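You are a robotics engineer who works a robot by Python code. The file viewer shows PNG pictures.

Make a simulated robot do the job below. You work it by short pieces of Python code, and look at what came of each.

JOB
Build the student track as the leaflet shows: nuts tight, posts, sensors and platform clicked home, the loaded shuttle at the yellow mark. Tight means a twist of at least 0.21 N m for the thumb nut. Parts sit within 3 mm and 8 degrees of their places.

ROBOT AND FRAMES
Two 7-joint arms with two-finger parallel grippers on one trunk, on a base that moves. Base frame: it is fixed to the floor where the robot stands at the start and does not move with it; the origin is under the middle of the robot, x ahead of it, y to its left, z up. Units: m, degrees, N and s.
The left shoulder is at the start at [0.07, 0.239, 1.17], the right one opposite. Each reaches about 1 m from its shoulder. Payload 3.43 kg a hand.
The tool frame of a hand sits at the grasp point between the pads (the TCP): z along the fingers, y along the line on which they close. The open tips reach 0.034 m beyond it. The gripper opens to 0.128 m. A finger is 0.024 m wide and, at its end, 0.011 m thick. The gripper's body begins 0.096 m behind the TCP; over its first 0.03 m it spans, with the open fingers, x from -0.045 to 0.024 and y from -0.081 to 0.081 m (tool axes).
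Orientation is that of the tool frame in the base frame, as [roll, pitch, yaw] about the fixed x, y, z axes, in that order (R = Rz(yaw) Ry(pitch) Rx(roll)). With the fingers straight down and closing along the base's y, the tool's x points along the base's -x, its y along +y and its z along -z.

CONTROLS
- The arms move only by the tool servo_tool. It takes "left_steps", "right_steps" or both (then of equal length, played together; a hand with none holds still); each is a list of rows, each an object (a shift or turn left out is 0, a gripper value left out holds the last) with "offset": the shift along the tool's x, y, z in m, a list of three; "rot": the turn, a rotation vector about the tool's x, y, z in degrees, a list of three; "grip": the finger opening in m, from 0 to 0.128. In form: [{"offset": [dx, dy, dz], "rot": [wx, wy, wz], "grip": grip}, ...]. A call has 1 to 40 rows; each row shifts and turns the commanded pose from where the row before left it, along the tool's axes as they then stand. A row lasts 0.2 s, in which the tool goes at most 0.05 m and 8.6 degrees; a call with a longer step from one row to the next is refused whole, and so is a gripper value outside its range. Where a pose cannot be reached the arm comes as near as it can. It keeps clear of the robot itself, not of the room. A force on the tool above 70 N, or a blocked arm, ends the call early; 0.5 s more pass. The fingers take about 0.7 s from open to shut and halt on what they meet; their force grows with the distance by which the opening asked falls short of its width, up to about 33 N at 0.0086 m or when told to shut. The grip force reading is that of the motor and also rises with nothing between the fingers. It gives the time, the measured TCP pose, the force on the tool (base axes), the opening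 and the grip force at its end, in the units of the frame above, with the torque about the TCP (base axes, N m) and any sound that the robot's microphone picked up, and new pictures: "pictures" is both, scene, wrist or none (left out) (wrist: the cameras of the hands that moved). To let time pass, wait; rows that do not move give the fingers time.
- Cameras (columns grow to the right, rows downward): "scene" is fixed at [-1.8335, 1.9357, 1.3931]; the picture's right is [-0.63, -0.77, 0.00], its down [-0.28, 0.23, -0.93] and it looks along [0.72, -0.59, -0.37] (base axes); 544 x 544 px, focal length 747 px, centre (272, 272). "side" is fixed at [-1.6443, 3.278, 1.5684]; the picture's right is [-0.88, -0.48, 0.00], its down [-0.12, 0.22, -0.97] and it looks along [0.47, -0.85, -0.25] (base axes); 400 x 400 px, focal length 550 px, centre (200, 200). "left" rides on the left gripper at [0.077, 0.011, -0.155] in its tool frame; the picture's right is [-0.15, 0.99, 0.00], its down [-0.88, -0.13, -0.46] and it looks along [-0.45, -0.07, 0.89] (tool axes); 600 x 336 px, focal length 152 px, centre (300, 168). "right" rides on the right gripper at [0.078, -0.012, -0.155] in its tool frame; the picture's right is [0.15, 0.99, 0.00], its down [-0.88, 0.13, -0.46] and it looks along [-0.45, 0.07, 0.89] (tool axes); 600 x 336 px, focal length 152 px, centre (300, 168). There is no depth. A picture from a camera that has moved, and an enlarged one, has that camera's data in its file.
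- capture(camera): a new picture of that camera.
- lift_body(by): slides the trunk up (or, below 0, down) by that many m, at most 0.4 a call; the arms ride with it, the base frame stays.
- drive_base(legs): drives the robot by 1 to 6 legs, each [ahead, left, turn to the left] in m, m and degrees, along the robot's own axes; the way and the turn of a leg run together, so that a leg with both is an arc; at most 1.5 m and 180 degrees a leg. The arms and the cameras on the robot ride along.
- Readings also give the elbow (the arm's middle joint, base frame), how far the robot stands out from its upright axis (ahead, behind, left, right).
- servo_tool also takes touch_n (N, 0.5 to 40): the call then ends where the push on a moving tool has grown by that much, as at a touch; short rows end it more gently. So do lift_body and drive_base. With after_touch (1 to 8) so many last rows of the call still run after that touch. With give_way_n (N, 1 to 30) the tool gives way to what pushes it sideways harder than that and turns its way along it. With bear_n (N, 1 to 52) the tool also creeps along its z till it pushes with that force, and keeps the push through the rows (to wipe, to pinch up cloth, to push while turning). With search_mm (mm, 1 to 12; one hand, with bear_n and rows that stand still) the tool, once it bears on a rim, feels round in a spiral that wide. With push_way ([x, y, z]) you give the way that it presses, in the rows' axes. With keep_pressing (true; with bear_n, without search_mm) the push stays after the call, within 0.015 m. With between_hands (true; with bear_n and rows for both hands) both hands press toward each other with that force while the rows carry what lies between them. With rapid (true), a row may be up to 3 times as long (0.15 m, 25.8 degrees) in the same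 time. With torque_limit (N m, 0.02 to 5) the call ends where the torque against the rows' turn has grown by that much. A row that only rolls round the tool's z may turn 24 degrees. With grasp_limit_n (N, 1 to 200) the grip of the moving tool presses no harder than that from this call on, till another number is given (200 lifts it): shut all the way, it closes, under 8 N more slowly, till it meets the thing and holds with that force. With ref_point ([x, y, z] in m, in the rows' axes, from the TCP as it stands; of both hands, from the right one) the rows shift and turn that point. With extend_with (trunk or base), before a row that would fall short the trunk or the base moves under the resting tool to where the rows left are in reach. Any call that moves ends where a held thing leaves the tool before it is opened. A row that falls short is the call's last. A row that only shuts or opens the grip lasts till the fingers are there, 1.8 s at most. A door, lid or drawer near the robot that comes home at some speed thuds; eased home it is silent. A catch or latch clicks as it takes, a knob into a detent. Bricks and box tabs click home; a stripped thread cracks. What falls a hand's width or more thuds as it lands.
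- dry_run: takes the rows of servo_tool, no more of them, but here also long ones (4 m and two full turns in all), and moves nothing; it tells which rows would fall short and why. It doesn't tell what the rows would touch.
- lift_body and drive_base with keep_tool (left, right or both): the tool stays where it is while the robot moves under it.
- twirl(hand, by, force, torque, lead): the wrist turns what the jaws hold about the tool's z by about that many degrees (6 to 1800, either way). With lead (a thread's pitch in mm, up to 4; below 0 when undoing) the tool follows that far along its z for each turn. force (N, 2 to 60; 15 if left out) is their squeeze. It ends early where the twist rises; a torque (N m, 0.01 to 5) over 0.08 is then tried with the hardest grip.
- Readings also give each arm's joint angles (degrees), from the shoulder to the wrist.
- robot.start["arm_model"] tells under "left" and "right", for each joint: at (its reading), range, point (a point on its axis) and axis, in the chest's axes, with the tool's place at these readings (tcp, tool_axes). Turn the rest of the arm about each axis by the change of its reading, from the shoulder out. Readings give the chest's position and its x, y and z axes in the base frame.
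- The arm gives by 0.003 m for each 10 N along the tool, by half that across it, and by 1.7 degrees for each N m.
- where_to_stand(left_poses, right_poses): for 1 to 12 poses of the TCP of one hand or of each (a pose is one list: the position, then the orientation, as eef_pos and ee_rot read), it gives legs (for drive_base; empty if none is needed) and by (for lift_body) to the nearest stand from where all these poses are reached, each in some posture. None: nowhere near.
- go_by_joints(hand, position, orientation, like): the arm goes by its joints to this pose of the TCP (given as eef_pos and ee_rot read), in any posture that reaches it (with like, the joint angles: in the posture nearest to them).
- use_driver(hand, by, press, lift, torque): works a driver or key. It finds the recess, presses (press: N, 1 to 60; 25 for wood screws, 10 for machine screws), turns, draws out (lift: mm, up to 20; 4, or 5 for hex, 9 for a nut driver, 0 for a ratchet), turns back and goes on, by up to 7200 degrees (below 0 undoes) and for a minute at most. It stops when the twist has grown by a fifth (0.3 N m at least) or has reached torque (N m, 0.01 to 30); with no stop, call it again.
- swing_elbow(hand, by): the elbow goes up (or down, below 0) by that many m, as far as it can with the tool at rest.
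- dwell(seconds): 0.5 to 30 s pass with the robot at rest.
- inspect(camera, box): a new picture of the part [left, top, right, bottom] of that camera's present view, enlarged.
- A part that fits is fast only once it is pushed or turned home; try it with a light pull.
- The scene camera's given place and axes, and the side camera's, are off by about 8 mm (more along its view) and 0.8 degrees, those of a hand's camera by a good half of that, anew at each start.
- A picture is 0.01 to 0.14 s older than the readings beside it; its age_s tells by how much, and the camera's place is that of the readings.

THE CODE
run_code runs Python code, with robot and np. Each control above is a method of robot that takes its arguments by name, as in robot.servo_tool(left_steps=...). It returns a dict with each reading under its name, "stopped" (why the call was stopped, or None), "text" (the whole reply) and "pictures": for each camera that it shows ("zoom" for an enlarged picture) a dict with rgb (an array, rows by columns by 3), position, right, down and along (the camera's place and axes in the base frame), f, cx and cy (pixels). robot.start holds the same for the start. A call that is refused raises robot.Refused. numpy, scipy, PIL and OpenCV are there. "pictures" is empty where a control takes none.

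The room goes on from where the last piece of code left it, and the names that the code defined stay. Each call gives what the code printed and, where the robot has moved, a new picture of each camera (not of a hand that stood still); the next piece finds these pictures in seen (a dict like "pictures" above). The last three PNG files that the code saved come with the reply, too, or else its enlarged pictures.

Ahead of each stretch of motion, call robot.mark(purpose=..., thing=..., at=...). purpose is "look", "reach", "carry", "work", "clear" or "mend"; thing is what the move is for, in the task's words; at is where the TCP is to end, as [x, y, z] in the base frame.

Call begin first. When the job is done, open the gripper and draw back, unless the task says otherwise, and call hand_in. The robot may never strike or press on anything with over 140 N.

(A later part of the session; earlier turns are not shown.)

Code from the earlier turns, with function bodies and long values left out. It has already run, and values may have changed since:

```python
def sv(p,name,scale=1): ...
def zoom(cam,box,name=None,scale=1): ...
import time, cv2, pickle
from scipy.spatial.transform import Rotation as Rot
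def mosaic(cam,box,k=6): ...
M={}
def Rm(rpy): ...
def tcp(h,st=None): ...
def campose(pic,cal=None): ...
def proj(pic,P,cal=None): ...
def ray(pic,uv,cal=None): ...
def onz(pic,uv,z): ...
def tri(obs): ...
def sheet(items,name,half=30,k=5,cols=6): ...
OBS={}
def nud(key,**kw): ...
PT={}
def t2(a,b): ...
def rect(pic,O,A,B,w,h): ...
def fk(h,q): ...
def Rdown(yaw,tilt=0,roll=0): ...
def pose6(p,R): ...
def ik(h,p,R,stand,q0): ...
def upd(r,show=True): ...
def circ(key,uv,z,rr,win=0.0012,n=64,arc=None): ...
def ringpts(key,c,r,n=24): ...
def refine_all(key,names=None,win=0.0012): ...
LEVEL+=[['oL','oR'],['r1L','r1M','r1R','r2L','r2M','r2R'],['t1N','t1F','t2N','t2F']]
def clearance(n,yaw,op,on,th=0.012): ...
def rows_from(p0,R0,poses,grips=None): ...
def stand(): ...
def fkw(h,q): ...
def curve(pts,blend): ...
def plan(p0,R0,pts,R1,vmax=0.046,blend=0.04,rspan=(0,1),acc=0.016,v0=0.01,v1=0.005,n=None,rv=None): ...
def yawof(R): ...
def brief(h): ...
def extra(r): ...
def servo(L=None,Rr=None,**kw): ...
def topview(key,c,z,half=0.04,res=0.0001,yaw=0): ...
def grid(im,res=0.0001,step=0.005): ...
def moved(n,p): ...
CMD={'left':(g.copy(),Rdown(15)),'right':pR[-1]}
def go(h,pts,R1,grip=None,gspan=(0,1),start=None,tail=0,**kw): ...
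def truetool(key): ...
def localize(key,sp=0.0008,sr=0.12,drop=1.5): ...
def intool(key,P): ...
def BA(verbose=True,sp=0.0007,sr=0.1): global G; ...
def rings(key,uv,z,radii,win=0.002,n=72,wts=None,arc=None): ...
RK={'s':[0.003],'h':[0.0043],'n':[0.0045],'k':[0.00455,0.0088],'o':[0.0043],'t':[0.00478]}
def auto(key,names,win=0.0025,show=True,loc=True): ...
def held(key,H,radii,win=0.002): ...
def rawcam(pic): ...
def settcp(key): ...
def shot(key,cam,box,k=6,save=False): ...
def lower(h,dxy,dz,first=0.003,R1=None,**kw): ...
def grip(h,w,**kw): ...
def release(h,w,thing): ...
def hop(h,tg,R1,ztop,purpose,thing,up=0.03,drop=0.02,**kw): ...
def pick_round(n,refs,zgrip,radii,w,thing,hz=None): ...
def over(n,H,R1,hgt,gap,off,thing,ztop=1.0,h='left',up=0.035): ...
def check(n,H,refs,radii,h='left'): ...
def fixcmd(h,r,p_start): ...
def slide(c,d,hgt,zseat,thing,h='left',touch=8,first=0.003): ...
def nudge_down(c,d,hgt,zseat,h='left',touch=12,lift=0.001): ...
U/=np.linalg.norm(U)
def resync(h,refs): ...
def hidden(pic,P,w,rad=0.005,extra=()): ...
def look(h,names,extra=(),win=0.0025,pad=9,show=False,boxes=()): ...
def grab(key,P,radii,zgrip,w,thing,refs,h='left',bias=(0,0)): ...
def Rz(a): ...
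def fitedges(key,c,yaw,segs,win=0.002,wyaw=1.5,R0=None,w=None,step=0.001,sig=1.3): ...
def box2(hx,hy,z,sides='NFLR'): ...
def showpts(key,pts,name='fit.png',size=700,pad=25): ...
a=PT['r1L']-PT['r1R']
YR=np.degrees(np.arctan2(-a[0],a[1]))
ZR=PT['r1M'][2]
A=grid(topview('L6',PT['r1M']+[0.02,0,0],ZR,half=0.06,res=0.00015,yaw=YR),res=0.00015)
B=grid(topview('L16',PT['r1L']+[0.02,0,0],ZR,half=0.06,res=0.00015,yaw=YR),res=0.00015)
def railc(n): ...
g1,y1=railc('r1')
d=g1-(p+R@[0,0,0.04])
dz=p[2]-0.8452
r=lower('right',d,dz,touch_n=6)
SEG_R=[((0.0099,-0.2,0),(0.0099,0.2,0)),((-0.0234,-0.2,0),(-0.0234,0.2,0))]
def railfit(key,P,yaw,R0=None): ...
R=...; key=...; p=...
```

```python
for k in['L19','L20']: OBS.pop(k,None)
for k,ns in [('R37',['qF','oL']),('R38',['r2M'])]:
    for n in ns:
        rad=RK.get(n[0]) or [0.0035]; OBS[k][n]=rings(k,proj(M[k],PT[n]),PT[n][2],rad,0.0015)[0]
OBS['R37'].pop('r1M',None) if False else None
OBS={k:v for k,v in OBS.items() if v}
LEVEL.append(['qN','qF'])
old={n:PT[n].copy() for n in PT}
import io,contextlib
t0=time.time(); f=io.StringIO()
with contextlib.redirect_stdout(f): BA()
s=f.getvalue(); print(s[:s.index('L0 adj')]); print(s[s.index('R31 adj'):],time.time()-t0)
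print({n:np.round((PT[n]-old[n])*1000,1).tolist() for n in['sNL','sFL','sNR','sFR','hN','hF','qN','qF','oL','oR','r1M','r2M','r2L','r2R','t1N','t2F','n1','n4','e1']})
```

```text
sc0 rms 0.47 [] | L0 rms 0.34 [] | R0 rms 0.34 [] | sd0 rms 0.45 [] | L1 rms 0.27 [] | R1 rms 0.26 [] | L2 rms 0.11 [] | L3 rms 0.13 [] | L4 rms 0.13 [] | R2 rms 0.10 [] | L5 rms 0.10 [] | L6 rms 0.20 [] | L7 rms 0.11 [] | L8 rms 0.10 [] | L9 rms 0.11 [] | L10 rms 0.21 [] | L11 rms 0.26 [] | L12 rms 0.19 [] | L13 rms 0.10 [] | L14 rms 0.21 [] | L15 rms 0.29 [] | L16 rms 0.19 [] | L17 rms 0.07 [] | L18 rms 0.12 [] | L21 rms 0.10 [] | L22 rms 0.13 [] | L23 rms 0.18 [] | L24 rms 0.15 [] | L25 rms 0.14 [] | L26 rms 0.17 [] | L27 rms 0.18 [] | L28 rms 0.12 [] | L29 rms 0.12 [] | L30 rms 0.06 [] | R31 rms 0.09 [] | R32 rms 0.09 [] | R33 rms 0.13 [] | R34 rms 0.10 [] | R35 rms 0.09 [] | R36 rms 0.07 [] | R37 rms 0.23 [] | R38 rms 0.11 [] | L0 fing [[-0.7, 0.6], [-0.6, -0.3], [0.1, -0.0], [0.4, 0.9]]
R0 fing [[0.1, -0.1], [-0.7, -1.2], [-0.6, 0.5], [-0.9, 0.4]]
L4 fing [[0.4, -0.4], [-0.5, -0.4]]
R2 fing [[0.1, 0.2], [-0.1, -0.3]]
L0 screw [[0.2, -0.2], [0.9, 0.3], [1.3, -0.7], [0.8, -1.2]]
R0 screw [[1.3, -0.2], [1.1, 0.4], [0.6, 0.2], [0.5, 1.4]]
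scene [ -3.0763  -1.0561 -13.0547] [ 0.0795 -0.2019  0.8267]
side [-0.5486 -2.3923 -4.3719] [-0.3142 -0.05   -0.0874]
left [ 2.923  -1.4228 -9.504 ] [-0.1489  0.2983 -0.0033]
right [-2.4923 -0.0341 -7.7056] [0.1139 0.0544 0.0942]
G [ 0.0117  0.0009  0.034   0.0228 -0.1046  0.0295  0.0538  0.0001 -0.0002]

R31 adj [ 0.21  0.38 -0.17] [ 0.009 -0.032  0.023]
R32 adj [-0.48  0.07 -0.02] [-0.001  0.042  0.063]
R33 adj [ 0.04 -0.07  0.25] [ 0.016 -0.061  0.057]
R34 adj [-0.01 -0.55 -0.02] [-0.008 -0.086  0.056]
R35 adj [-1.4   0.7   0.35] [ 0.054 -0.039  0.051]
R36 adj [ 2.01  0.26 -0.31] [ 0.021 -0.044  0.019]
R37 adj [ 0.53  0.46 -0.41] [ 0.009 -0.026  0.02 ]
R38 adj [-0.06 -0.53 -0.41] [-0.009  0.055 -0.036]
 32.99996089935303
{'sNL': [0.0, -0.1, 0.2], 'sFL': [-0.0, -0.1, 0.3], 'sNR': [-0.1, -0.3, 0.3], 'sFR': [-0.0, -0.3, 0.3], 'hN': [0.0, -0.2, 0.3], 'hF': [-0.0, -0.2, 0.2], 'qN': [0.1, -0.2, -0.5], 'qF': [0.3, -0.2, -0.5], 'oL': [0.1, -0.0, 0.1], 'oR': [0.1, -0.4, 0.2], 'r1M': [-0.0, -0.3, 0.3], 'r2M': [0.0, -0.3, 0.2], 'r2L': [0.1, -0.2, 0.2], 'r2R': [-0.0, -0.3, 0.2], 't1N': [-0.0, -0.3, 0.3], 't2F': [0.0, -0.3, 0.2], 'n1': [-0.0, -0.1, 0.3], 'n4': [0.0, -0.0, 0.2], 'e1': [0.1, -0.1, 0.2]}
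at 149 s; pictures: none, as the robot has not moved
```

```python
ZC=0.8642;ZS=0.9138;ZB=0.8175;ZT=0.7987
Cc=np.mean([PT[n] for n in['sFL','sNL','sFR','sNR']],0); U=(PT['sFR']+PT['sNR']-PT['sFL']-PT['sNL']);U[2]=0;U/=np.linalg.norm(U); V=np.array([-U[1],U[0],0]); YT=np.degrees(np.arctan2(V[1],V[0])); PT['mark']=np.r_[(Cc+0.09*U)[:2],ZC]
c,y,pts=railfit('R38',PT['r1M'],y1); p,R=truetool('R38'); HR=intool('R38',c); RR=R.T@Rz(y); print(c-PT['r1M'],y,HR,y-yawof(R),YT)
PT['mF']=(PT['sFL']+PT['sFR'])/2; PT['mN']=(PT['sNL']+PT['sNR'])/2; print(PT['mF']-PT['hF'],PT['mN']-PT['hN'])
CMD['right']=(p-[0,0,0.0005],Rot.from_rotvec(np.radians([0,-0.15,0.08])).as_matrix()@CMD['right'][1])
Rg=Rz(YT)@RR.T
tg=PT['mF']+[0,0,0.010+0.009]-Rg@HR
r=hop('right',tg,Rg,0.985,'carry','rail',up=0.06,drop=0.012,vmax=0.035,acc=0.01)
```

```text
hole-edge diff mm 0.15
[0.0004 0.0001 0.    ] 5.666235635933034 [0.0008 0.0066 0.0231] 89.89128563826765 7.632712740940249
[ 0.     -0.      0.0495] [-0.     -0.      0.0495]
t151.9 right p[0.6535 0.2306 0.9547] yaw -82.40 z[ 0.  0. -1.] F[-0.3, -0.5, -3.0] T[0.02, -0.02, 0.04] w0.0336 f32.6 q[85.8, 17.3, -82.3, 115.1, -91.2, 97.5, 7.5]
  > right joints allow a turn about the tool's z of: [160.0, -170.0]
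  rows 10 err mm [-1.21  0.35 -1.1 ] deg [-0.02  0.23 -0.14]
at 152 s; pictures: scene, right, side
```

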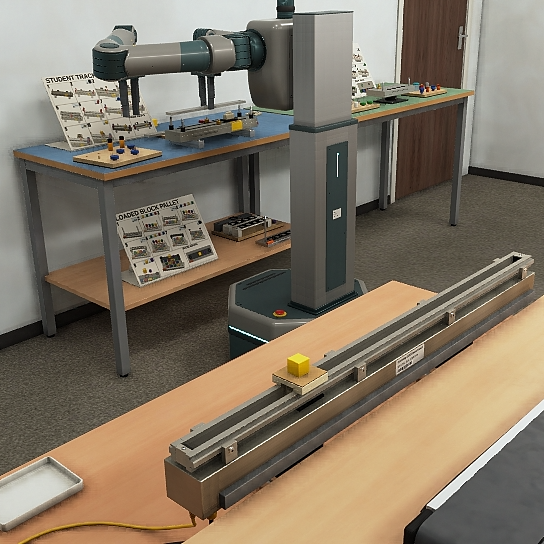

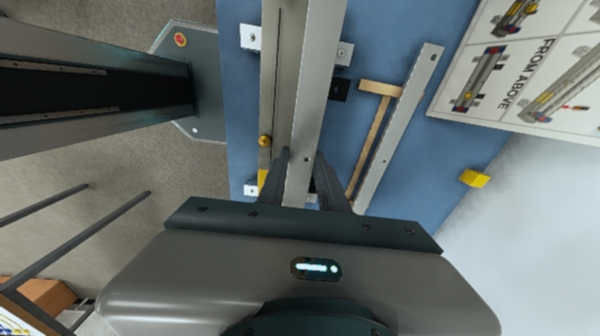

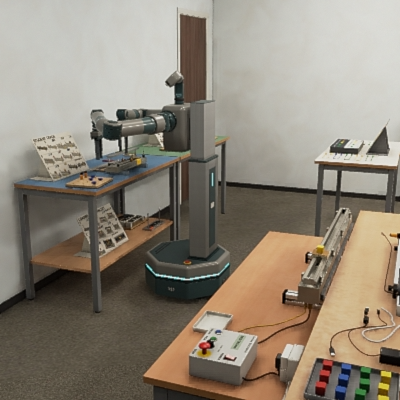

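```python
def railstate(refs,target,yt,show=True):
    global key
    key,it=look('right',refs,[PT[target]-0.14*U,PT[target]+0.06*U],pad=14)
    p,R=truetool(key); Rr=R@RR; y0=np.degrees(np.arctan2(Rr[1,0],Rr[0,0])); B=Rr@Rz(-y0)
    c,y,pts=railfit(key,p+R@HR,y0,R0=B); d=PT[target]-c
    print('in tool',intool(key,c),'yaw in hand',round(y-y0,3),'| to target U %.2f V %.2f z %.1f'%(d@U*1e3,d@V*1e3,d[2]*1e3),'yaw err %.3f'%(yt-y),'tilt',np.round(np.degrees(Rot.from_matrix(B).as_rotvec()),2))
    ends=[c+s*0.185*(B@Rz(y))[:,1] for s in(1,-1)]
    if show: sheet(it,'fit.png',half=45,k=2,cols=9)
    return c,y,d,ends,B
c,y,d,ends,B=railstate(['qN','oL','r2M','r2L'],'mF',YT)
kl,it=look('left',['sNL','n1','n2','r2L','r2M','qN'],[ends[0]])
shot('sc9','scene',[160,95,255,125])
e=ends[0] if ends[0][1]>ends[1][1] else ends[1]
uv,cl,pts=rings(kl,proj(M[kl],e),e[2],[0.00478],0.004); print('left hole: left cam - predicted',np.round((cl-e)*1000,2),'vs stud U,V',(PT['sFL']-cl)@U*1e3,(PT['sFL']-cl)@V*1e3)
Rw=B@Rz(y); cor=np.array([c+Rw@[a,b,z] for a in(0.0099,-0.0234) for b in(-0.1997,0.1997) for z in(0,-0.01)])
sheet([(kl,uv,'hole',pts)]+[('sc9',proj(M['sc9'],q),'',np.vstack([proj(M['sc9'],cor),proj(M['sc9'],np.array(ends))])) for q in ends],'t1.png',half=45,k=6,cols=3)
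```

```text
qN [-0.77 -0.77]; oL [-0.97 -0.98]; r2M [-1.   -0.82]; r2L [-0.92 -1.11]; 
R39 n 4 res [0.  0.4 0.2 0.2] adj [0.9  0.86 0.38] [0.01 0.02 0.01]
 true-cmd [-0.84  0.93 -0.47] rot [ 0.    0.28 -0.24]
hole-edge diff mm 0.14
in tool [0.0008 0.0066 0.0231] yaw in hand -0.014 | to target U 1.06 V 0.88 z -18.5 yaw err 0.257 tilt [ 0.    0.28 -0.  ]
sNL [-0.08 -0.03]; n1 [0.54 0.11]; n2 [0.47 0.05]; r2L [ 0.05 -0.31]; r2M [-0.5  -0.01]; qN [-0.36 -0.04]; 
L40 n 6 res [0.3 0.2 0.3 0.3 0.6 0.3] adj [-0.38 -0.05 -0.14] [-0.02 -0.01  0.09]
 true-cmd [ 0.44  0.27 -0.54] rot [-0.1  -0.16 -0.05]
left hole: left cam - predicted [-0.44 -0.12  0.  ] vs stud U,V 0.917094824145883 0.4913917898215057
at 152 s; pictures: fit.png, t1.png
```

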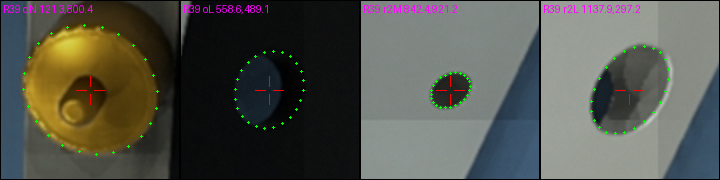

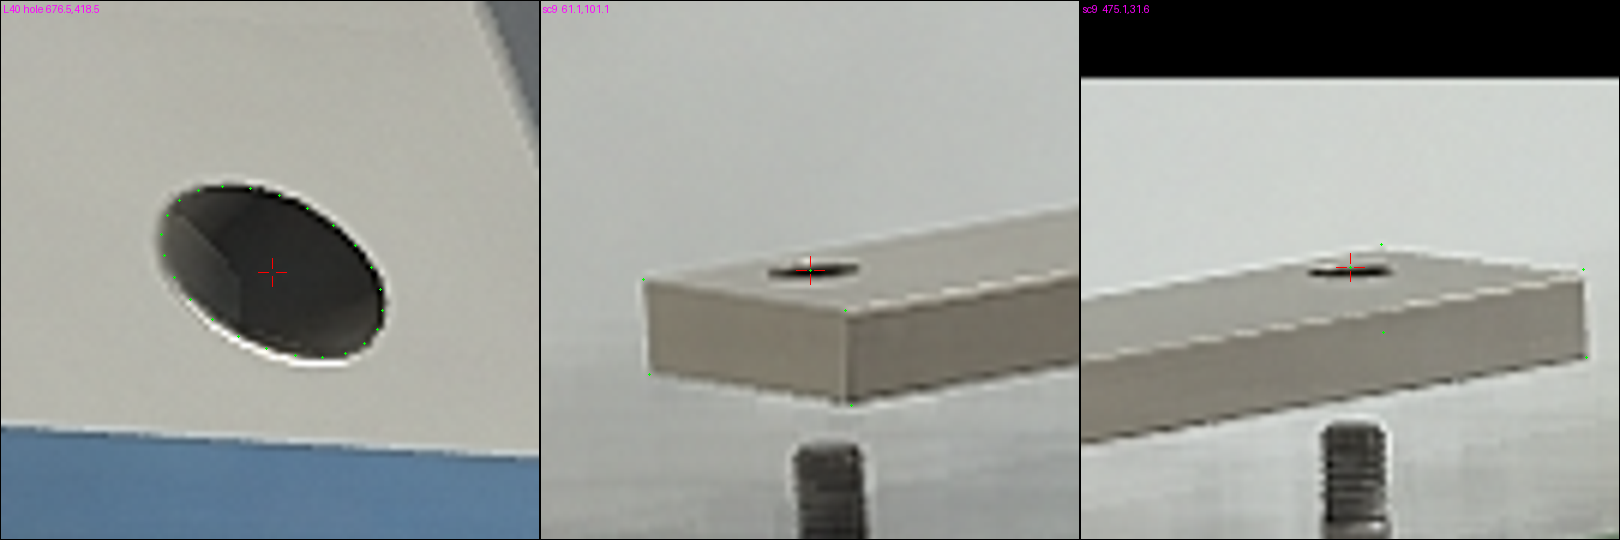

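```python
dd=0.00095*U+0.0009*V
R1_=Rot.from_rotvec(np.radians([0,-0.15,0.2])).as_matrix()@CMD['right'][1]
r=lower('right',dd,0.0165,first=0.003,R1=R1_,touch_n=2.5,vmax=0.004); fixcmd('right',r,None)
c,y,d,ends,B=railstate(['qN','oL','r2M','r2L'],'mF',YT,show=False)
def lefthole(stud,ends,refs=['sNL','n1','n2','r2L','r2M','qN']):
    e=ends[0] if ends[0][1]>ends[1][1] else ends[1]
    kl,it=look('left',refs,[e])
    uv,cl,pts=rings(kl,proj(M[kl],e),e[2],[0.00478],0.002); print('left hole: left cam - predicted',np.round((cl-e)*1000,2),'vs stud U %.2f V %.2f'%((PT[stud]-cl)@U*1e3,(PT[stud]-cl)@V*1e3))
    shot('sc9','scene',[160,95,262,135])
    sheet([(kl,uv,'hole',pts)]+[('sc9',proj(M['sc9'],q),'',proj(M['sc9'],np.array(ends))) for q in ends],'t1.png',half=45,k=4,cols=3)
lefthole('sFL',ends)
```

```text
t153.5 right p[0.6555 0.2279 0.9377] yaw -82.30 z[ 0.0057 -0.0028 -1.    ] F[-1.4, 0.5, -4.0] T[0.04, 0.04, -0.16] w0.0336 f32.9 q[84.5, 17.3, -83.5, 115.0, -93.1, 96.9, 6.9]
  > right joints allow a turn about the tool's z of: [160.0, -170.0]
  rows 5 err mm [-0.23 -1.53 -1.6 ] deg [-0.18  0.06 -0.24]
qN [-0.01 -0.06]; oL [-0.27 -0.1 ]; r2M [-0.02  0.01]; r2L [ 0.08 -0.03]; 
R41 n 4 res [0.2 0.7 0.2 0.3] adj [0.34 0.26 0.15] [-0.03  0.06 -0.02]
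 true-cmd [ 0.26  0.82 -0.28] rot [-0.26  0.23 -0.26]
hole-edge diff mm 0.07
in tool [0.0008 0.0066 0.0231] yaw in hand -0.0 | to target U -0.29 V -1.16 z -2.2 yaw err 0.057 tilt [-0.26  0.08  0.  ]
sNL [-0.1  0. ]; n1 [0.58 0.25]; n2 [0.48 0.09]; r2L [ 0.05 -0.21]; r2M [-0.52  0.08]; qN [-0.37  0.02]; 
L42 n 6 res [0.4 0.2 0.3 0.3 0.6 0.3] adj [-0.4  -0.05 -0.22] [-0.03 -0.02  0.09]
 true-cmd [ 0.32  0.26 -0.63] rot [-0.11 -0.16 -0.04]
left hole: left cam - predicted [-0.52 -0.17  0.  ] vs stud U -0.47 V -0.82
at 154 s; pictures: scene, right, side, t1.png
```

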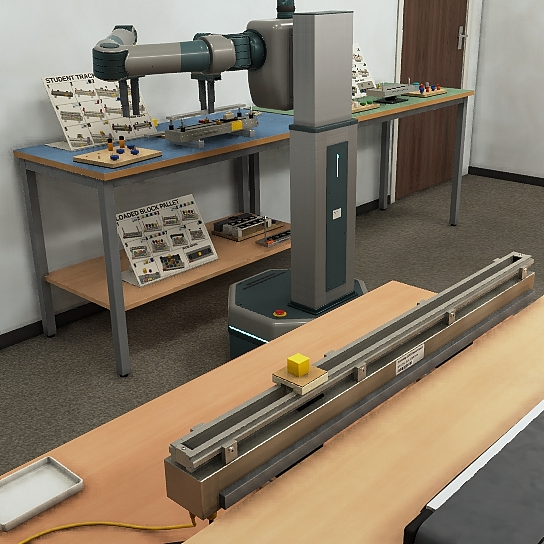

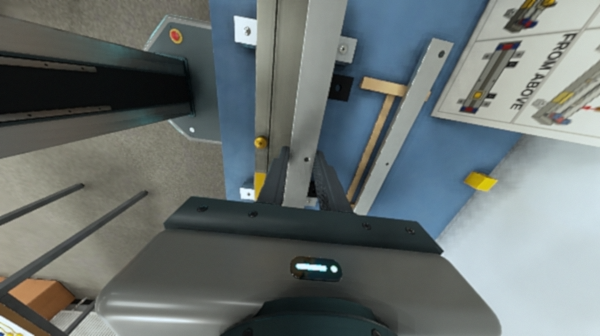

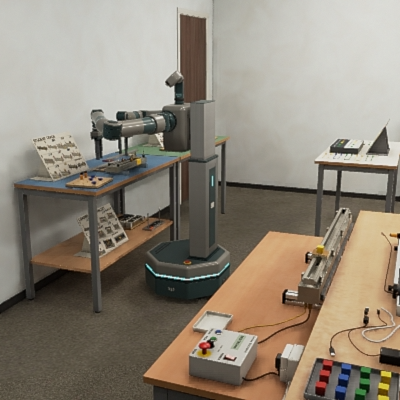

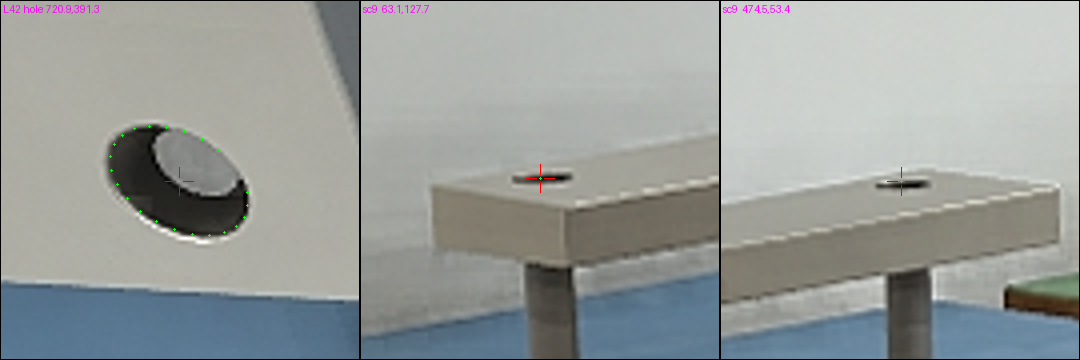

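```python
def tiny(h,dv,dz=0,yaw=0,**kw):
    p0,R0=CMD[h]; q=p0+np.r_[dv[:2],-dz]; R1=Rz(yaw)@R0
    rows=rows_from(p0,R0,[((p0+q)/2,Rz(yaw/2)@R0),(q,R1)]); r=servo(rows,None,**kw) if h=='left' else servo(None,rows,**kw); CMD[h]=(q,R1); return r
r=tiny('right',-0.0006*V-0.0002*U,0.001)
c,y,d,ends,B=railstate(['qN','oL','r2M','r2L'],'mF',YT,show=False)
lefthole('sFL',ends)
```

```text
t154.3 right p[0.6545 0.2302 0.9373] yaw -82.30 z[ 0.0027 -0.0067 -1.    ] F[-0.5, 0.5, -2.8] T[-0.01, 0.02, 0.02] w0.0336 f32.9 q[84.5, 17.3, -83.6, 115.1, -93.2, 96.9, 7.1]
  > right joints allow a turn about the tool's z of: [160.0, -170.0]
qN [ 0.13 -0.27]; oL [ 0.09 -0.22]; r2M [ 0.26 -0.21]; r2L [ 0.3  -0.21]; 
R43 n 4 res [0.1 0.2 0.2 0.2] adj [ 0.01  0.25 -0.02] [-0.    0.03 -0.  ]
 true-cmd [-0.03  0.93 -0.11] rot [-0.35  0.18 -0.29]
hole-edge diff mm 0.09
in tool [0.0008 0.0066 0.0231] yaw in hand 0.01 | to target U 0.02 V -0.32 z -1.4 yaw err 0.076 tilt [-0.35  0.03  0.  ]
sNL [-0.02  0.  ]; n1 [0.64 0.16]; n2 [0.45 0.06]; r2L [ 0.09 -0.21]; r2M [-0.49 -0.01]; qN [-0.33  0.02]; 
L44 n 6 res [0.2 0.2 0.1 0.4 0.5 0.3] adj [-0.46 -0.07 -0.15] [-0.02 -0.02  0.09]
 true-cmd [ 0.45  0.33 -0.67] rot [-0.1  -0.15 -0.05]
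left hole: left cam - predicted [-0.62  0.06  0.  ] vs stud U 0.08 V 0.03
at 154 s; pictures: scene, side, t1.png
```

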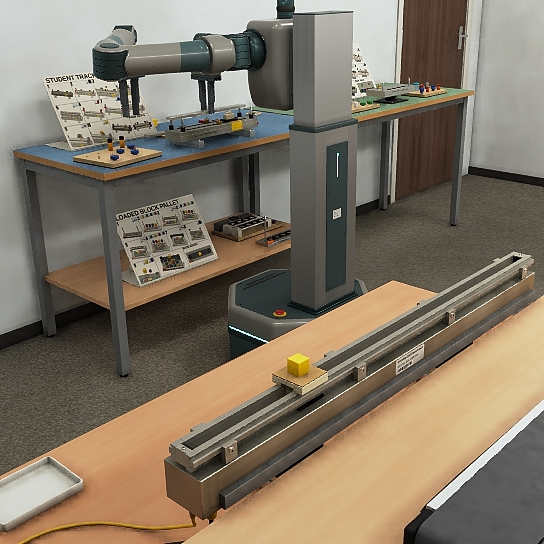

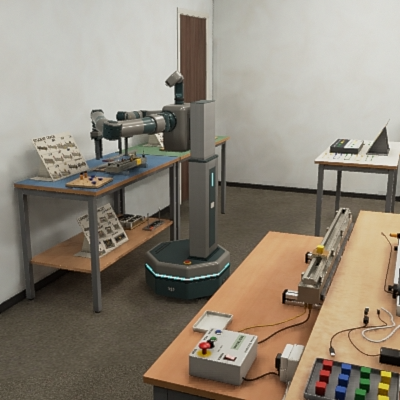

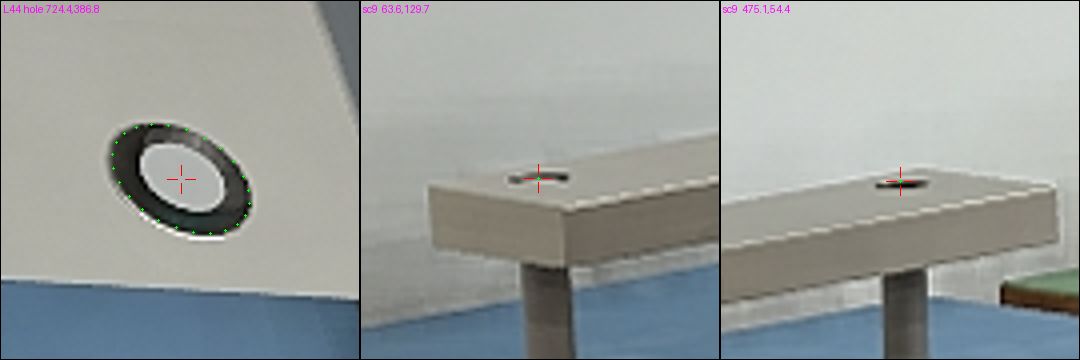

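```python
robot.mark(purpose='carry',thing='rail',at=[float(x) for x in CMD['right'][0]-[0,0,0.025]])
r=lower('right',[0,0],0.0255,first=0.002,R1=Rot.from_rotvec(np.radians([0.15,0,0])).as_matrix()@CMD['right'][1],touch_n=4,vmax=0.004); fixcmd('right',r,None)
c,y,d,ends,B=railstate(['qN','oL','r2M','r2L'],'mF',YT,show=False); print('top above seat mm',(c[2]-ZC-0.026)*1e3)
lefthole('sFL',ends)
```

```text
t156.0 right p[0.6553 0.2299 0.914 ] yaw -82.30 z[ 0.0089 -0.0006 -1.    ] F[0.8, -0.3, -2.7] T[-0.12, -0.02, 0.01] w0.0336 f32.8 q[82.4, 17.6, -85.2, 115.3, -96.2, 95.5, 6.8]
  > right joints allow a turn about the tool's z of: [170.0, -170.0]
  rows 7 err mm [0.19 0.36 1.2 ] deg [-0.2  -0.13 -0.24]
qN [-0.46 -1.06]; oL [-0.6 -1. ]; r2M [-0.41 -0.71]; r2L [-0.36 -0.69]; 
R45 n 4 res [0.  0.3 0.3 0.2] adj [ 0.71  1.32 -0.03] [-0.07  0.04 -0.06]
 true-cmd [-0.03  0.38  0.77] rot [-0.18 -0.09 -0.22]
hole-edge diff mm -0.13
in tool [0.0008 0.0065 0.0231] yaw in hand -0.011 | to target U -0.34 V -0.25 z 23.2 yaw err 0.032 tilt [-0.03 -0.24 -0.  ]
top above seat mm 0.3033108634839209
sNL [-0.06 -0.01]; n1 [0.65 0.29]; n2 [ 0.53 -0.  ]; r2L [ 0.06 -0.24]; r2M [-0.48 -0.01]; qN [-0.38 -0.01]; 
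L46 n 6 res [0.3 0.2 0.5 0.3 0.6 0.3] adj [-0.44 -0.06 -0.24] [-0.03 -0.02  0.1 ]
 true-cmd [ 0.3   0.35 -0.64] rot [-0.11 -0.17 -0.03]
left hole: left cam - predicted [-0.66 -0.04  0.  ] vs stud U -0.37 V 0.29
at 156 s; pictures: scene, right, side, t1.png
```

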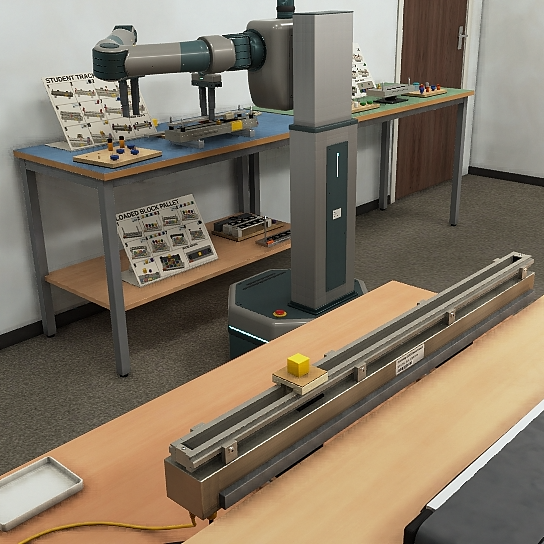

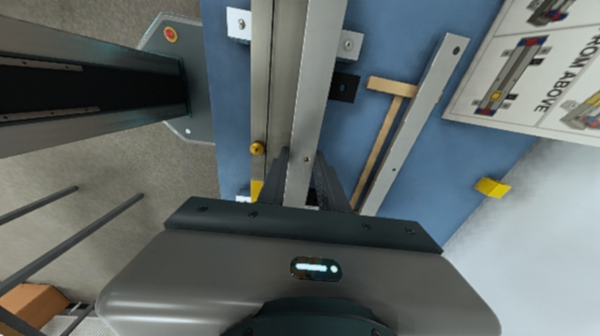

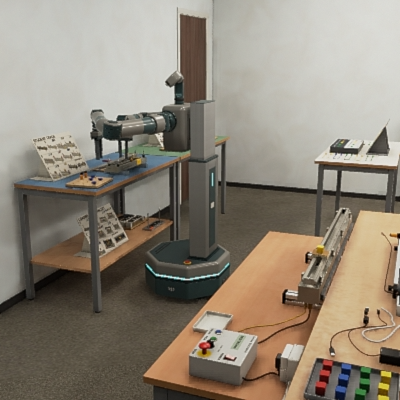

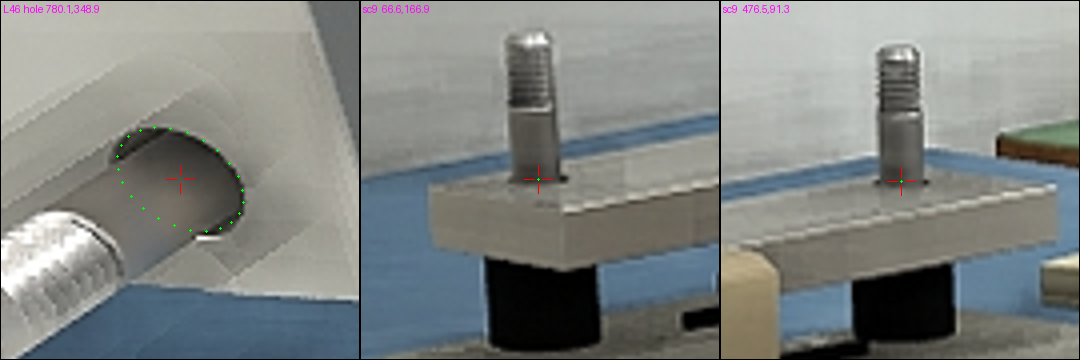

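```python
g2,y2=railc('r2'); p0,R0=CMD['right']
poses=[(p0+[0,0,0.05],R0),(g2+[0,0,0.14],Rdown(y2-90)),(g2+[0,0,0.024],Rdown(y2-90)),(g2+[0,0,0.16],Rdown(y2-90)),(np.array([0.72,0.225,0.985]),Rdown(5)),(np.array([0.6,0.222,0.985]),Rdown(YT+90)),(np.array([0.6,0.222,0.914]),Rdown(YT+90))]
print(robot.dry_run(right_steps=rows_from(p0,R0,poses))['text'])
print(ik('right',poses[-1][0],poses[-1][1],stand(),np.array([82,17,-85,122,-95,96,-160.])))
```

```text
every row is in reach
(array([  81.6619,   16.8045,  -85.8298,  122.9762,  -95.5666,   95.8296, -164.5152]), np.float64(1.6506748398773303e-05), array([ 0.7017, -0.099 ,  1.119 ]))
at 156 s; pictures: scene, side
```

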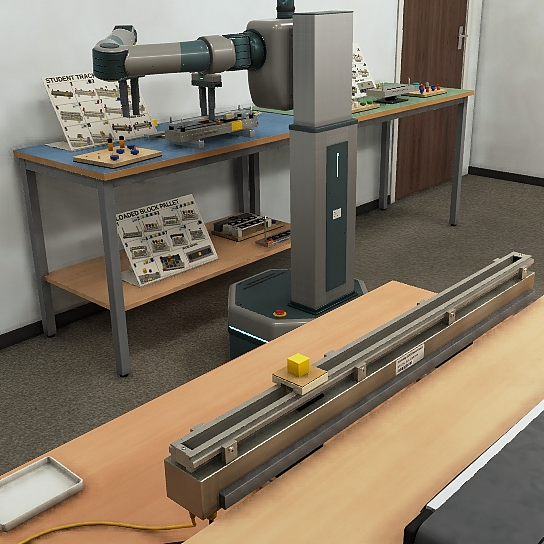

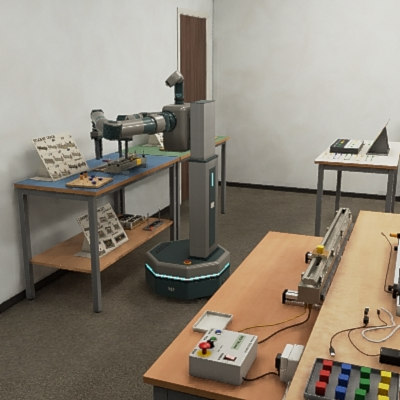

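```python
CMD['right']=(truetool(key)[0],Rot.from_rotvec(np.radians([-0.15,0.1,-0.22])).as_matrix()@CMD['right'][1])
release('right',0.045,'rail')
r=hop('right',g2+[0,0,0.040],Rdown(y2-90),0.965,'reach','rail',up=0.025,drop=0.04)
key,it=look('right',['oL','oR','r2M','r2L','sFL'],[g2,g2-0.13*U,g2+0.06*U],pad=16)
c,y,pts=railfit(key,PT['r2M'],y2); gc=c+Rz(y)@[-0.00675,0,0]; print(intool(key,gc),y)
p,R=truetool(key); d=gc-(p+R@[0,0,0.04]); dz=p[2]-0.8452
if np.linalg.norm(d[:2])<0.004:
    robot.mark(purpose='reach',thing='rail',at=[float(x) for x in CMD['right'][0]+[d[0],d[1],-dz]])
    r=lower('right',d*0.7,dz,touch_n=6); fixcmd('right',r,None)
    if not r['stopped']:
        grip('right',0.0)
        key,it=look('right',['oL','oR','sFL'],[g2,g2-0.13*U,g2+0.06*U],pad=16)
        c,y,pts=railfit(key,PT['r2M'],y2); p,R=truetool(key); HR=intool(key,c); RR=R.T@Rz(y); print(c-PT['r2M'],y,HR,y-yawof(R),R[:,2]); showpts(key,pts,size=700)
```

```text
t156.6 right p[0.6558 0.2295 0.9137] yaw -82.30 z[ 0.001   0.0054 -1.    ] F[0.4, 0.1, 0.1] T[0.01, 0.0, 0.03] w0.0453 f0.1 q[82.1, 17.8, -85.0, 115.1, -96.1, 95.2, 6.4]
  > left_mean force: [-0.04, -0.26, 0.09]
  > right_mean force: [-0.33, -0.56, -0.43]
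  > right joints allow a turn about the tool's z of: [170.0, -170.0]
t159.1 right p[0.832  0.2255 0.8597] yaw -83.90 z[ 0.  0. -1.] F[0.2, 0.8, -0.2] T[0.03, 0.0, -0.03] w0.0453 f0.1 q[80.4, 15.4, -85.9, 81.6, -99.6, 90.0, -22.6]
  > right joints allow a turn about the tool's z of: [200.0, -150.0]
  rows 10 err mm [-1.07 -2.22 -1.54] deg [ 0.   -0.    0.34]
oL [ 0.02 -1.1 ]; r2M [ 0.21 -1.21]; 
R47 n 2 res [0. 0.] adj [-0.11  0.93 -0.19] [ 0.05  0.01 -0.02]
 true-cmd [-0.58 -0.38 -1.55] rot [ 0.12 -0.07  0.14]
hole-edge diff mm 0.02
[0.0004 0.0005 0.0384] 5.562497924226709
t160.3 right p[0.834  0.2271 0.8452] yaw -83.90 z[ 0.  0. -1.] F[0.6, 0.2, -0.6] T[0.0, -0.01, 0.04] w0.0453 f0.1 q[79.4, 15.1, -86.4, 80.9, -100.5, 88.9, -23.0]
  > right joints allow a turn about the tool's z of: [200.0, -150.0]
  rows 4 err mm [ 0.58 -0.91 -1.55] deg [ 0.   -0.    0.34]
t160.8 right p[0.8338 0.2275 0.8449] yaw -83.90 z[-0.0017 -0.0002 -1.    ] F[0.2, -1.5, 0.7] T[0.0, -0.07, -0.02] w0.0333 f33.2 q[79.4, 15.0, -86.4, 80.7, -100.5, 89.0, -23.1]
  > left_mean force: [0.07, -0.11, 0.36]
  > right_mean force: [0.22, -0.56, 0.67]
  > right joints allow a turn about the tool's z of: [200.0, -150.0]
oL [ 0.81 -0.49]; 
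R48 n 1 res [0.] adj [-0.35  0.35  0.34] [ 0.02  0.04 -0.01]
 true-cmd [ 0.64  0.34 -0.69] rot [ 0.07 -0.06  0.18]
hole-edge diff mm 0.19
[0.001  0.0001 0.    ] 5.7229060175051725 [-0.0006  0.0067  0.0248] 89.78067112115608 [ 0.001   0.0013 -1.    ]
at 161 s; pictures: scene, right, side, fit.png
```

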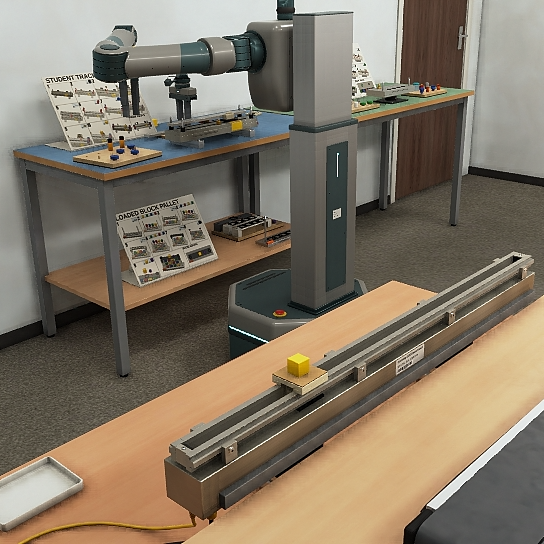

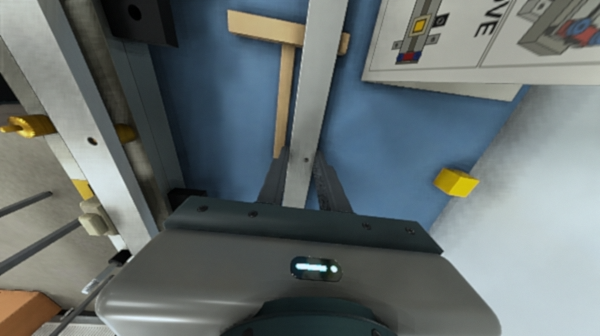

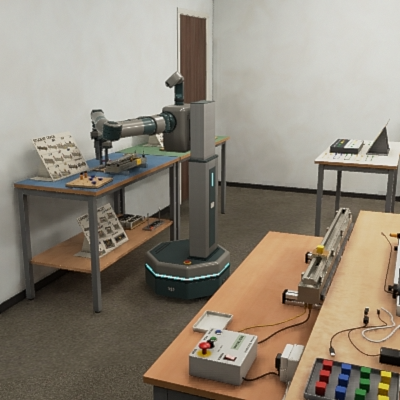

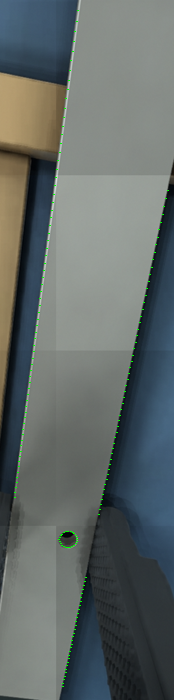

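```python
shot('Rcube2','right',[425,160,490,205]); M['Rcube2']['adj']=M[key]['adj']
HR[2]=0.0242; HR[0]+=0.0002
p,R=truetool(key); CMD['right']=(p,Rot.from_rotvec(np.radians([0.05,0,0.2])).as_matrix()@CMD['right'][1])
Rg=Rz(YT+180)@RR.T; tg=PT['mN']+[0,0,0.010+0.011]-Rg@HR
p0,R0=CMD['right']; rv=Rot.from_matrix(Rg@R0.T).as_rotvec()
if rv[2]<0: rv=rv/np.linalg.norm(rv)*(np.linalg.norm(rv)-2*np.pi)
pts=[np.r_[p0[:2],0.995],np.r_[tg[:2],0.995],tg]
ps=plan(p0,R0,pts,Rg,vmax=0.035,acc=0.01,blend=[0.05,0.025],rspan=(0.26,0.945),rv=rv); print(len(ps),np.degrees(rv))
for q,S in ps[::2]:
    e=[q+S@(HR+RR@[0,s*0.2,-0.01]) for s in(1,-1)]; print(np.round(q,3),round(yawof(S)),np.round(e[0],3),np.round(e[1],3))
rows=rows_from(p0,R0,ps); print(max(np.linalg.norm(x['rot']) for x in rows),robot.dry_run(right_steps=rows)['text'])
sv(M['Rcube2'],'t1.png',2)
```

```text
30 [  0.091    0.0377 181.8895]
[0.834 0.228 0.86 ] -84 [0.821 0.428 0.826] [0.861 0.03  0.826]
[0.834 0.228 0.916] -84 [0.821 0.428 0.882] [0.861 0.03  0.882]
[0.828 0.228 0.973] -77 [0.791 0.424 0.939] [0.879 0.034 0.939]
[0.813 0.228 0.989] -62 [0.725 0.407 0.954] [0.914 0.055 0.954]
[0.795 0.228 0.994] -46 [0.662 0.376 0.96 ] [0.938 0.087 0.96 ]
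[0.776 0.227 0.995] -31 [0.608 0.335 0.961] [0.951 0.13  0.961]
[0.757 0.227 0.995] -15 [0.566 0.286 0.961] [0.951 0.18  0.961]
[0.737 0.226 0.995] 0 [0.538 0.233 0.961] [0.938 0.233 0.961]
[0.718 0.226 0.995] 16 [0.524 0.179 0.961] [0.909 0.286 0.961]
[0.699 0.226 0.995] 31 [0.524 0.128 0.961] [0.867 0.335 0.961]
[0.679 0.225 0.995] 47 [0.537 0.085 0.961] [0.812 0.375 0.961]
[0.66  0.225 0.995] 62 [0.56  0.052 0.961] [0.748 0.405 0.961]
[0.641 0.224 0.995] 78 [0.591 0.031 0.961] [0.677 0.421 0.961]
[0.617 0.224 0.994] 93 [0.621 0.024 0.96 ] [0.6   0.424 0.96 ]
[0.601 0.223 0.967] 98 [0.62  0.025 0.933] [0.567 0.421 0.933]
7.7374920220055525 every row is in reach
at 161 s; pictures: scene, side, t1.png
```

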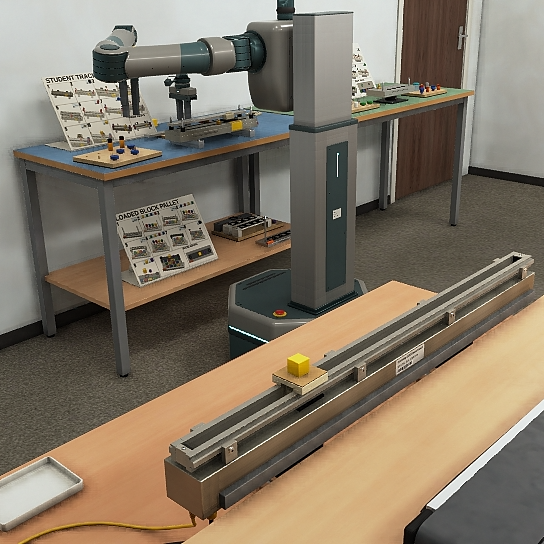

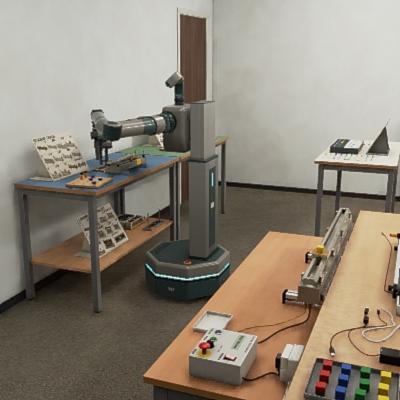

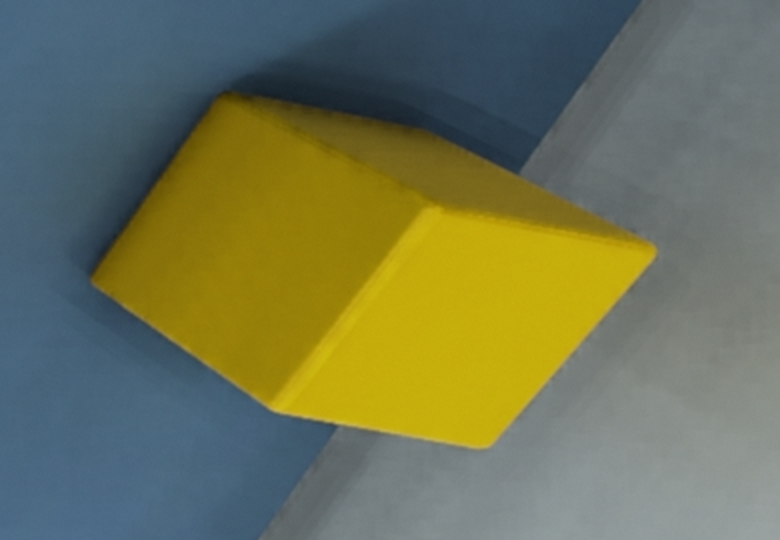

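```python
robot.mark(purpose='carry',thing='rail',at=[float(x) for x in tg])
r=servo(None,rows); CMD['right']=ps[-1]
PT['fM']=PT['hF']+[0,0,0.026]
c,y,d,ends,B=railstate(['oR','oL','sFR','sFL','t1N','t1F','t2N','t2F'],'mN',YT-180)
lefthole('sNL',ends,refs=['sFL','n1','n2','oL'])
```

```text
t167.2 right p[0.6008 0.2241 0.9582] yaw 97.60 z[ 0.002  -0.0015 -1.    ] F[-0.6, 0.4, -3.3] T[0.01, 0.02, 0.03] w0.0335 f33.1 q[87.6, 16.3, -82.5, 123.6, -88.5, 97.0, -163.0]
  > right joints allow a turn about the tool's z of: [330.0, 0.0]
oR [-0.09 -0.55]; oL [ 0.34 -0.71]; 
R49 n 2 res [0.1 0.1] adj [-0.03  0.28  0.23] [ 0.02 -0.01  0.12]
 true-cmd [-0.31  1.24 -1.45] rot [-0.02 -0.22 -0.11]
hole-edge diff mm -0.11
in tool [-0.0004  0.0065  0.0242] yaw in hand -0.073 | to target U 1.25 V -0.20 z -19.5 yaw err 0.188 tilt [-0.02 -0.22 -0.  ]
sFL [-0.03 -0.3 ]; n1 [0.58 0.08]; n2 [ 0.37 -0.03]; oL [-0.31 -0.3 ]; 
L50 n 4 res [0.1 0.1 0.  0.1] adj [-0.3   0.02 -0.1 ] [-0.03  0.01  0.11]
 true-cmd [ 0.54  0.36 -0.65] rot [-0.1  -0.13 -0.02]
left hole: left cam - predicted [-0.47 -0.24  0.  ] vs stud U 1.05 V -0.30
at 167 s; pictures: scene, right, side, fit.png, t1.png
```

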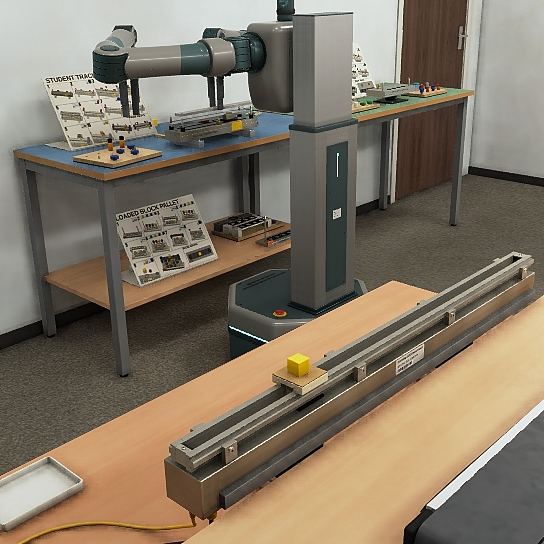

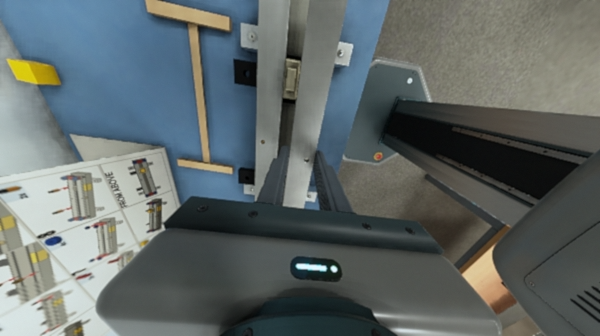

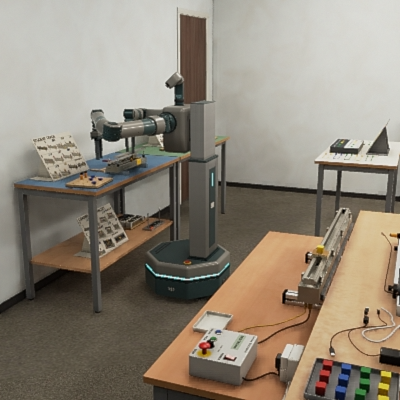

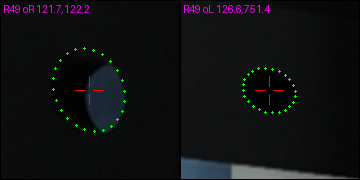

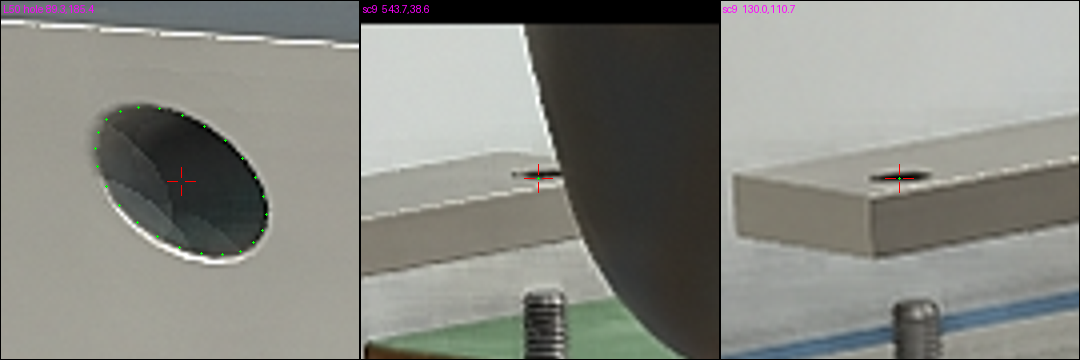

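```python
REFN=['oR','oL','sFR','sFL','fM']
uv,cf,_=rings(key,proj(M[key],PT['fM']),PT['fM'][2],[0.0035]); print((cf-PT['fM'])*1e3); PT['fM']=cf
R1_=Rot.from_rotvec(np.radians([0,0.1,0.17])).as_matrix()@CMD['right'][1]
r=lower('right',0.0010*U,0.0172,first=0.003,R1=R1_,touch_n=2.5,vmax=0.004); fixcmd('right',r,None)
RK['f']=[0.0035]
c,y,d,ends,B=railstate(REFN,'mN',YT-180,show=False)
lefthole('sNL',ends,refs=['sFL','n1','n2','oL'])
```

```text
[-0.0706 -0.5992  0.    ]
t168.7 right p[0.5996 0.2218 0.9404] yaw 98.10 z[ 0.0002 -0.0017 -1.    ] F[0.2, 0.1, -3.1] T[0.01, 0.0, -0.09] w0.0335 f33.2 q[86.1, 16.6, -83.9, 123.9, -90.6, 96.4, -163.6]
  > right joints allow a turn about the tool's z of: [330.0, 0.0]
  rows 5 err mm [-1.12 -0.65 -1.31] deg [-0.02 -0.17  0.08]
oR [-0.49  0.28]; oL [-0.5  -0.15]; fM [-0.5 -0.3]; 
R51 n 3 res [0.2 0.2 0.6] adj [0.3  0.23 0.93] [-0.09  0.02 -0.06]
 true-cmd [-0.51  0.04 -0.99] rot [-0.05 -0.27  0.08]
hole-edge diff mm -0.0
in tool [-0.0004  0.0065  0.0242] yaw in hand -0.009 | to target U -0.99 V 0.25 z -2.8 yaw err -0.238 tilt [-0.05 -0.17 -0.  ]
sFL [ 0.08 -0.22]; n1 [0.68 0.3 ]; n2 [ 0.47 -0.02]; oL [-0.24 -0.25]; 
L52 n 4 res [0.1 0.2 0.3 0.1] adj [-0.42 -0.03 -0.22] [-0.04 -0.01  0.11]
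 true-cmd [ 0.45  0.39 -0.75] rot [-0.11 -0.15 -0.02]
left hole: left cam - predicted [-0.31  0.86  0.  ] vs stud U -0.12 V 1.22
at 169 s; pictures: scene, right, side, t1.png
```

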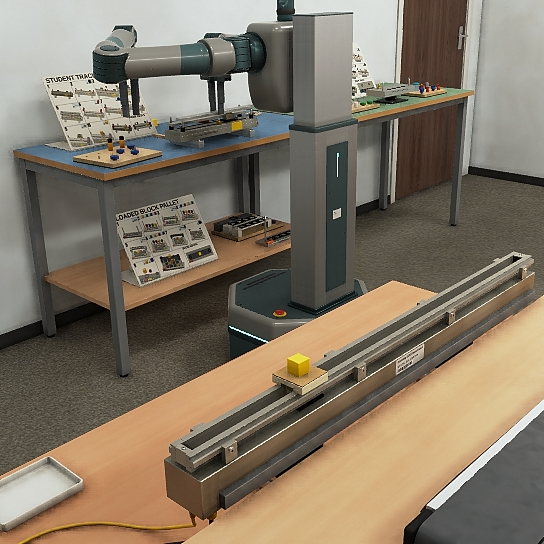

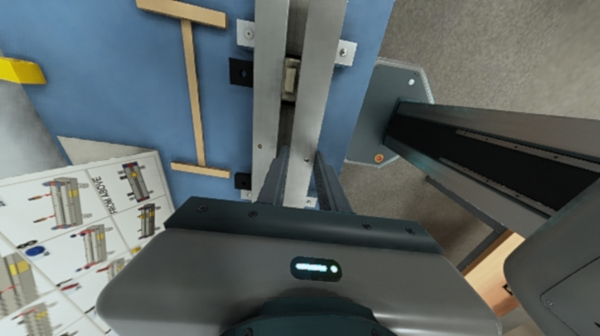

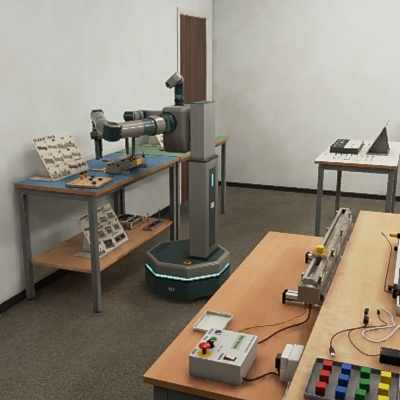

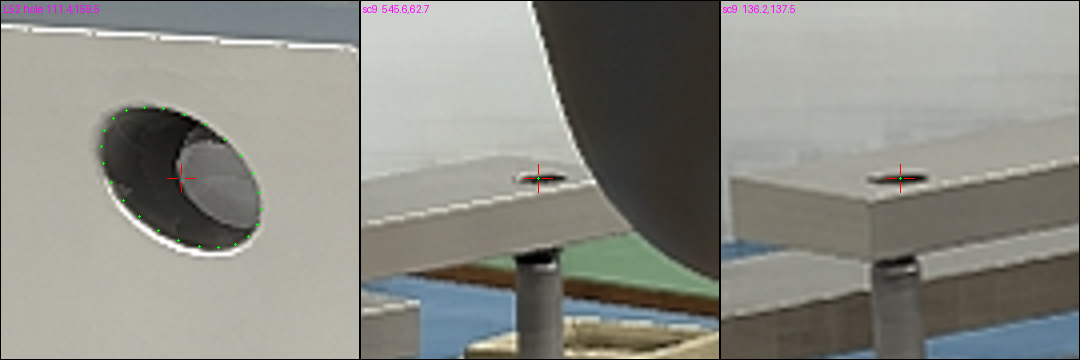

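```python
PT['fM']=PT['fM']+[0,0.0003,0]
r=tiny('right',0.00015*V-0.0003*U,0.0012,yaw=-0.16)
c,y,d,ends,B=railstate(REFN,'mN',YT-180,show=False)
lefthole('sNL',ends,refs=['sFL','n1','n2','oL'])
```

```text
t169.2 right p[0.5999 0.2225 0.94  ] yaw 98.00 z[ 0.0002 -0.0017 -1.    ] F[0.8, 0.5, -3.9] T[0.0, 0.03, -0.2] w0.0335 f33.0 q[86.0, 16.5, -84.0, 123.9, -90.8, 96.3, -163.4]
  > right joints allow a turn about the tool's z of: [330.0, 0.0]
oR [-0.5  -0.56]; oL [-0.42 -0.48]; fM [-0.5 -1. ]; 
R53 n 3 res [0.2 0.4 0.9] adj [0.43 1.16 0.4 ] [-0.12  0.01 -0.03]
 true-cmd [-0.99  0.7  -0.19] rot [-0.19 -0.25  0.13]
hole-edge diff mm -0.08
in tool [-0.0004  0.0065  0.0242] yaw in hand -0.01 | to target U -0.01 V 0.52 z -2.4 yaw err -0.127 tilt [-0.19 -0.15 -0.  ]
sFL [-0.01 -0.28]; n1 [0.66 0.13]; n2 [0.44 0.03]; oL [-0.33 -0.28]; 
L54 n 4 res [0.1 0.  0.  0.1] adj [-0.34 -0.03 -0.1 ] [-0.03  0.01  0.12]
 true-cmd [ 0.39  0.43 -0.65] rot [-0.11 -0.13 -0.01]
left hole: left cam - predicted [-0.36  0.6   0.  ] vs stud U 0.61 V 1.21
at 169 s; pictures: scene, side, t1.png
```

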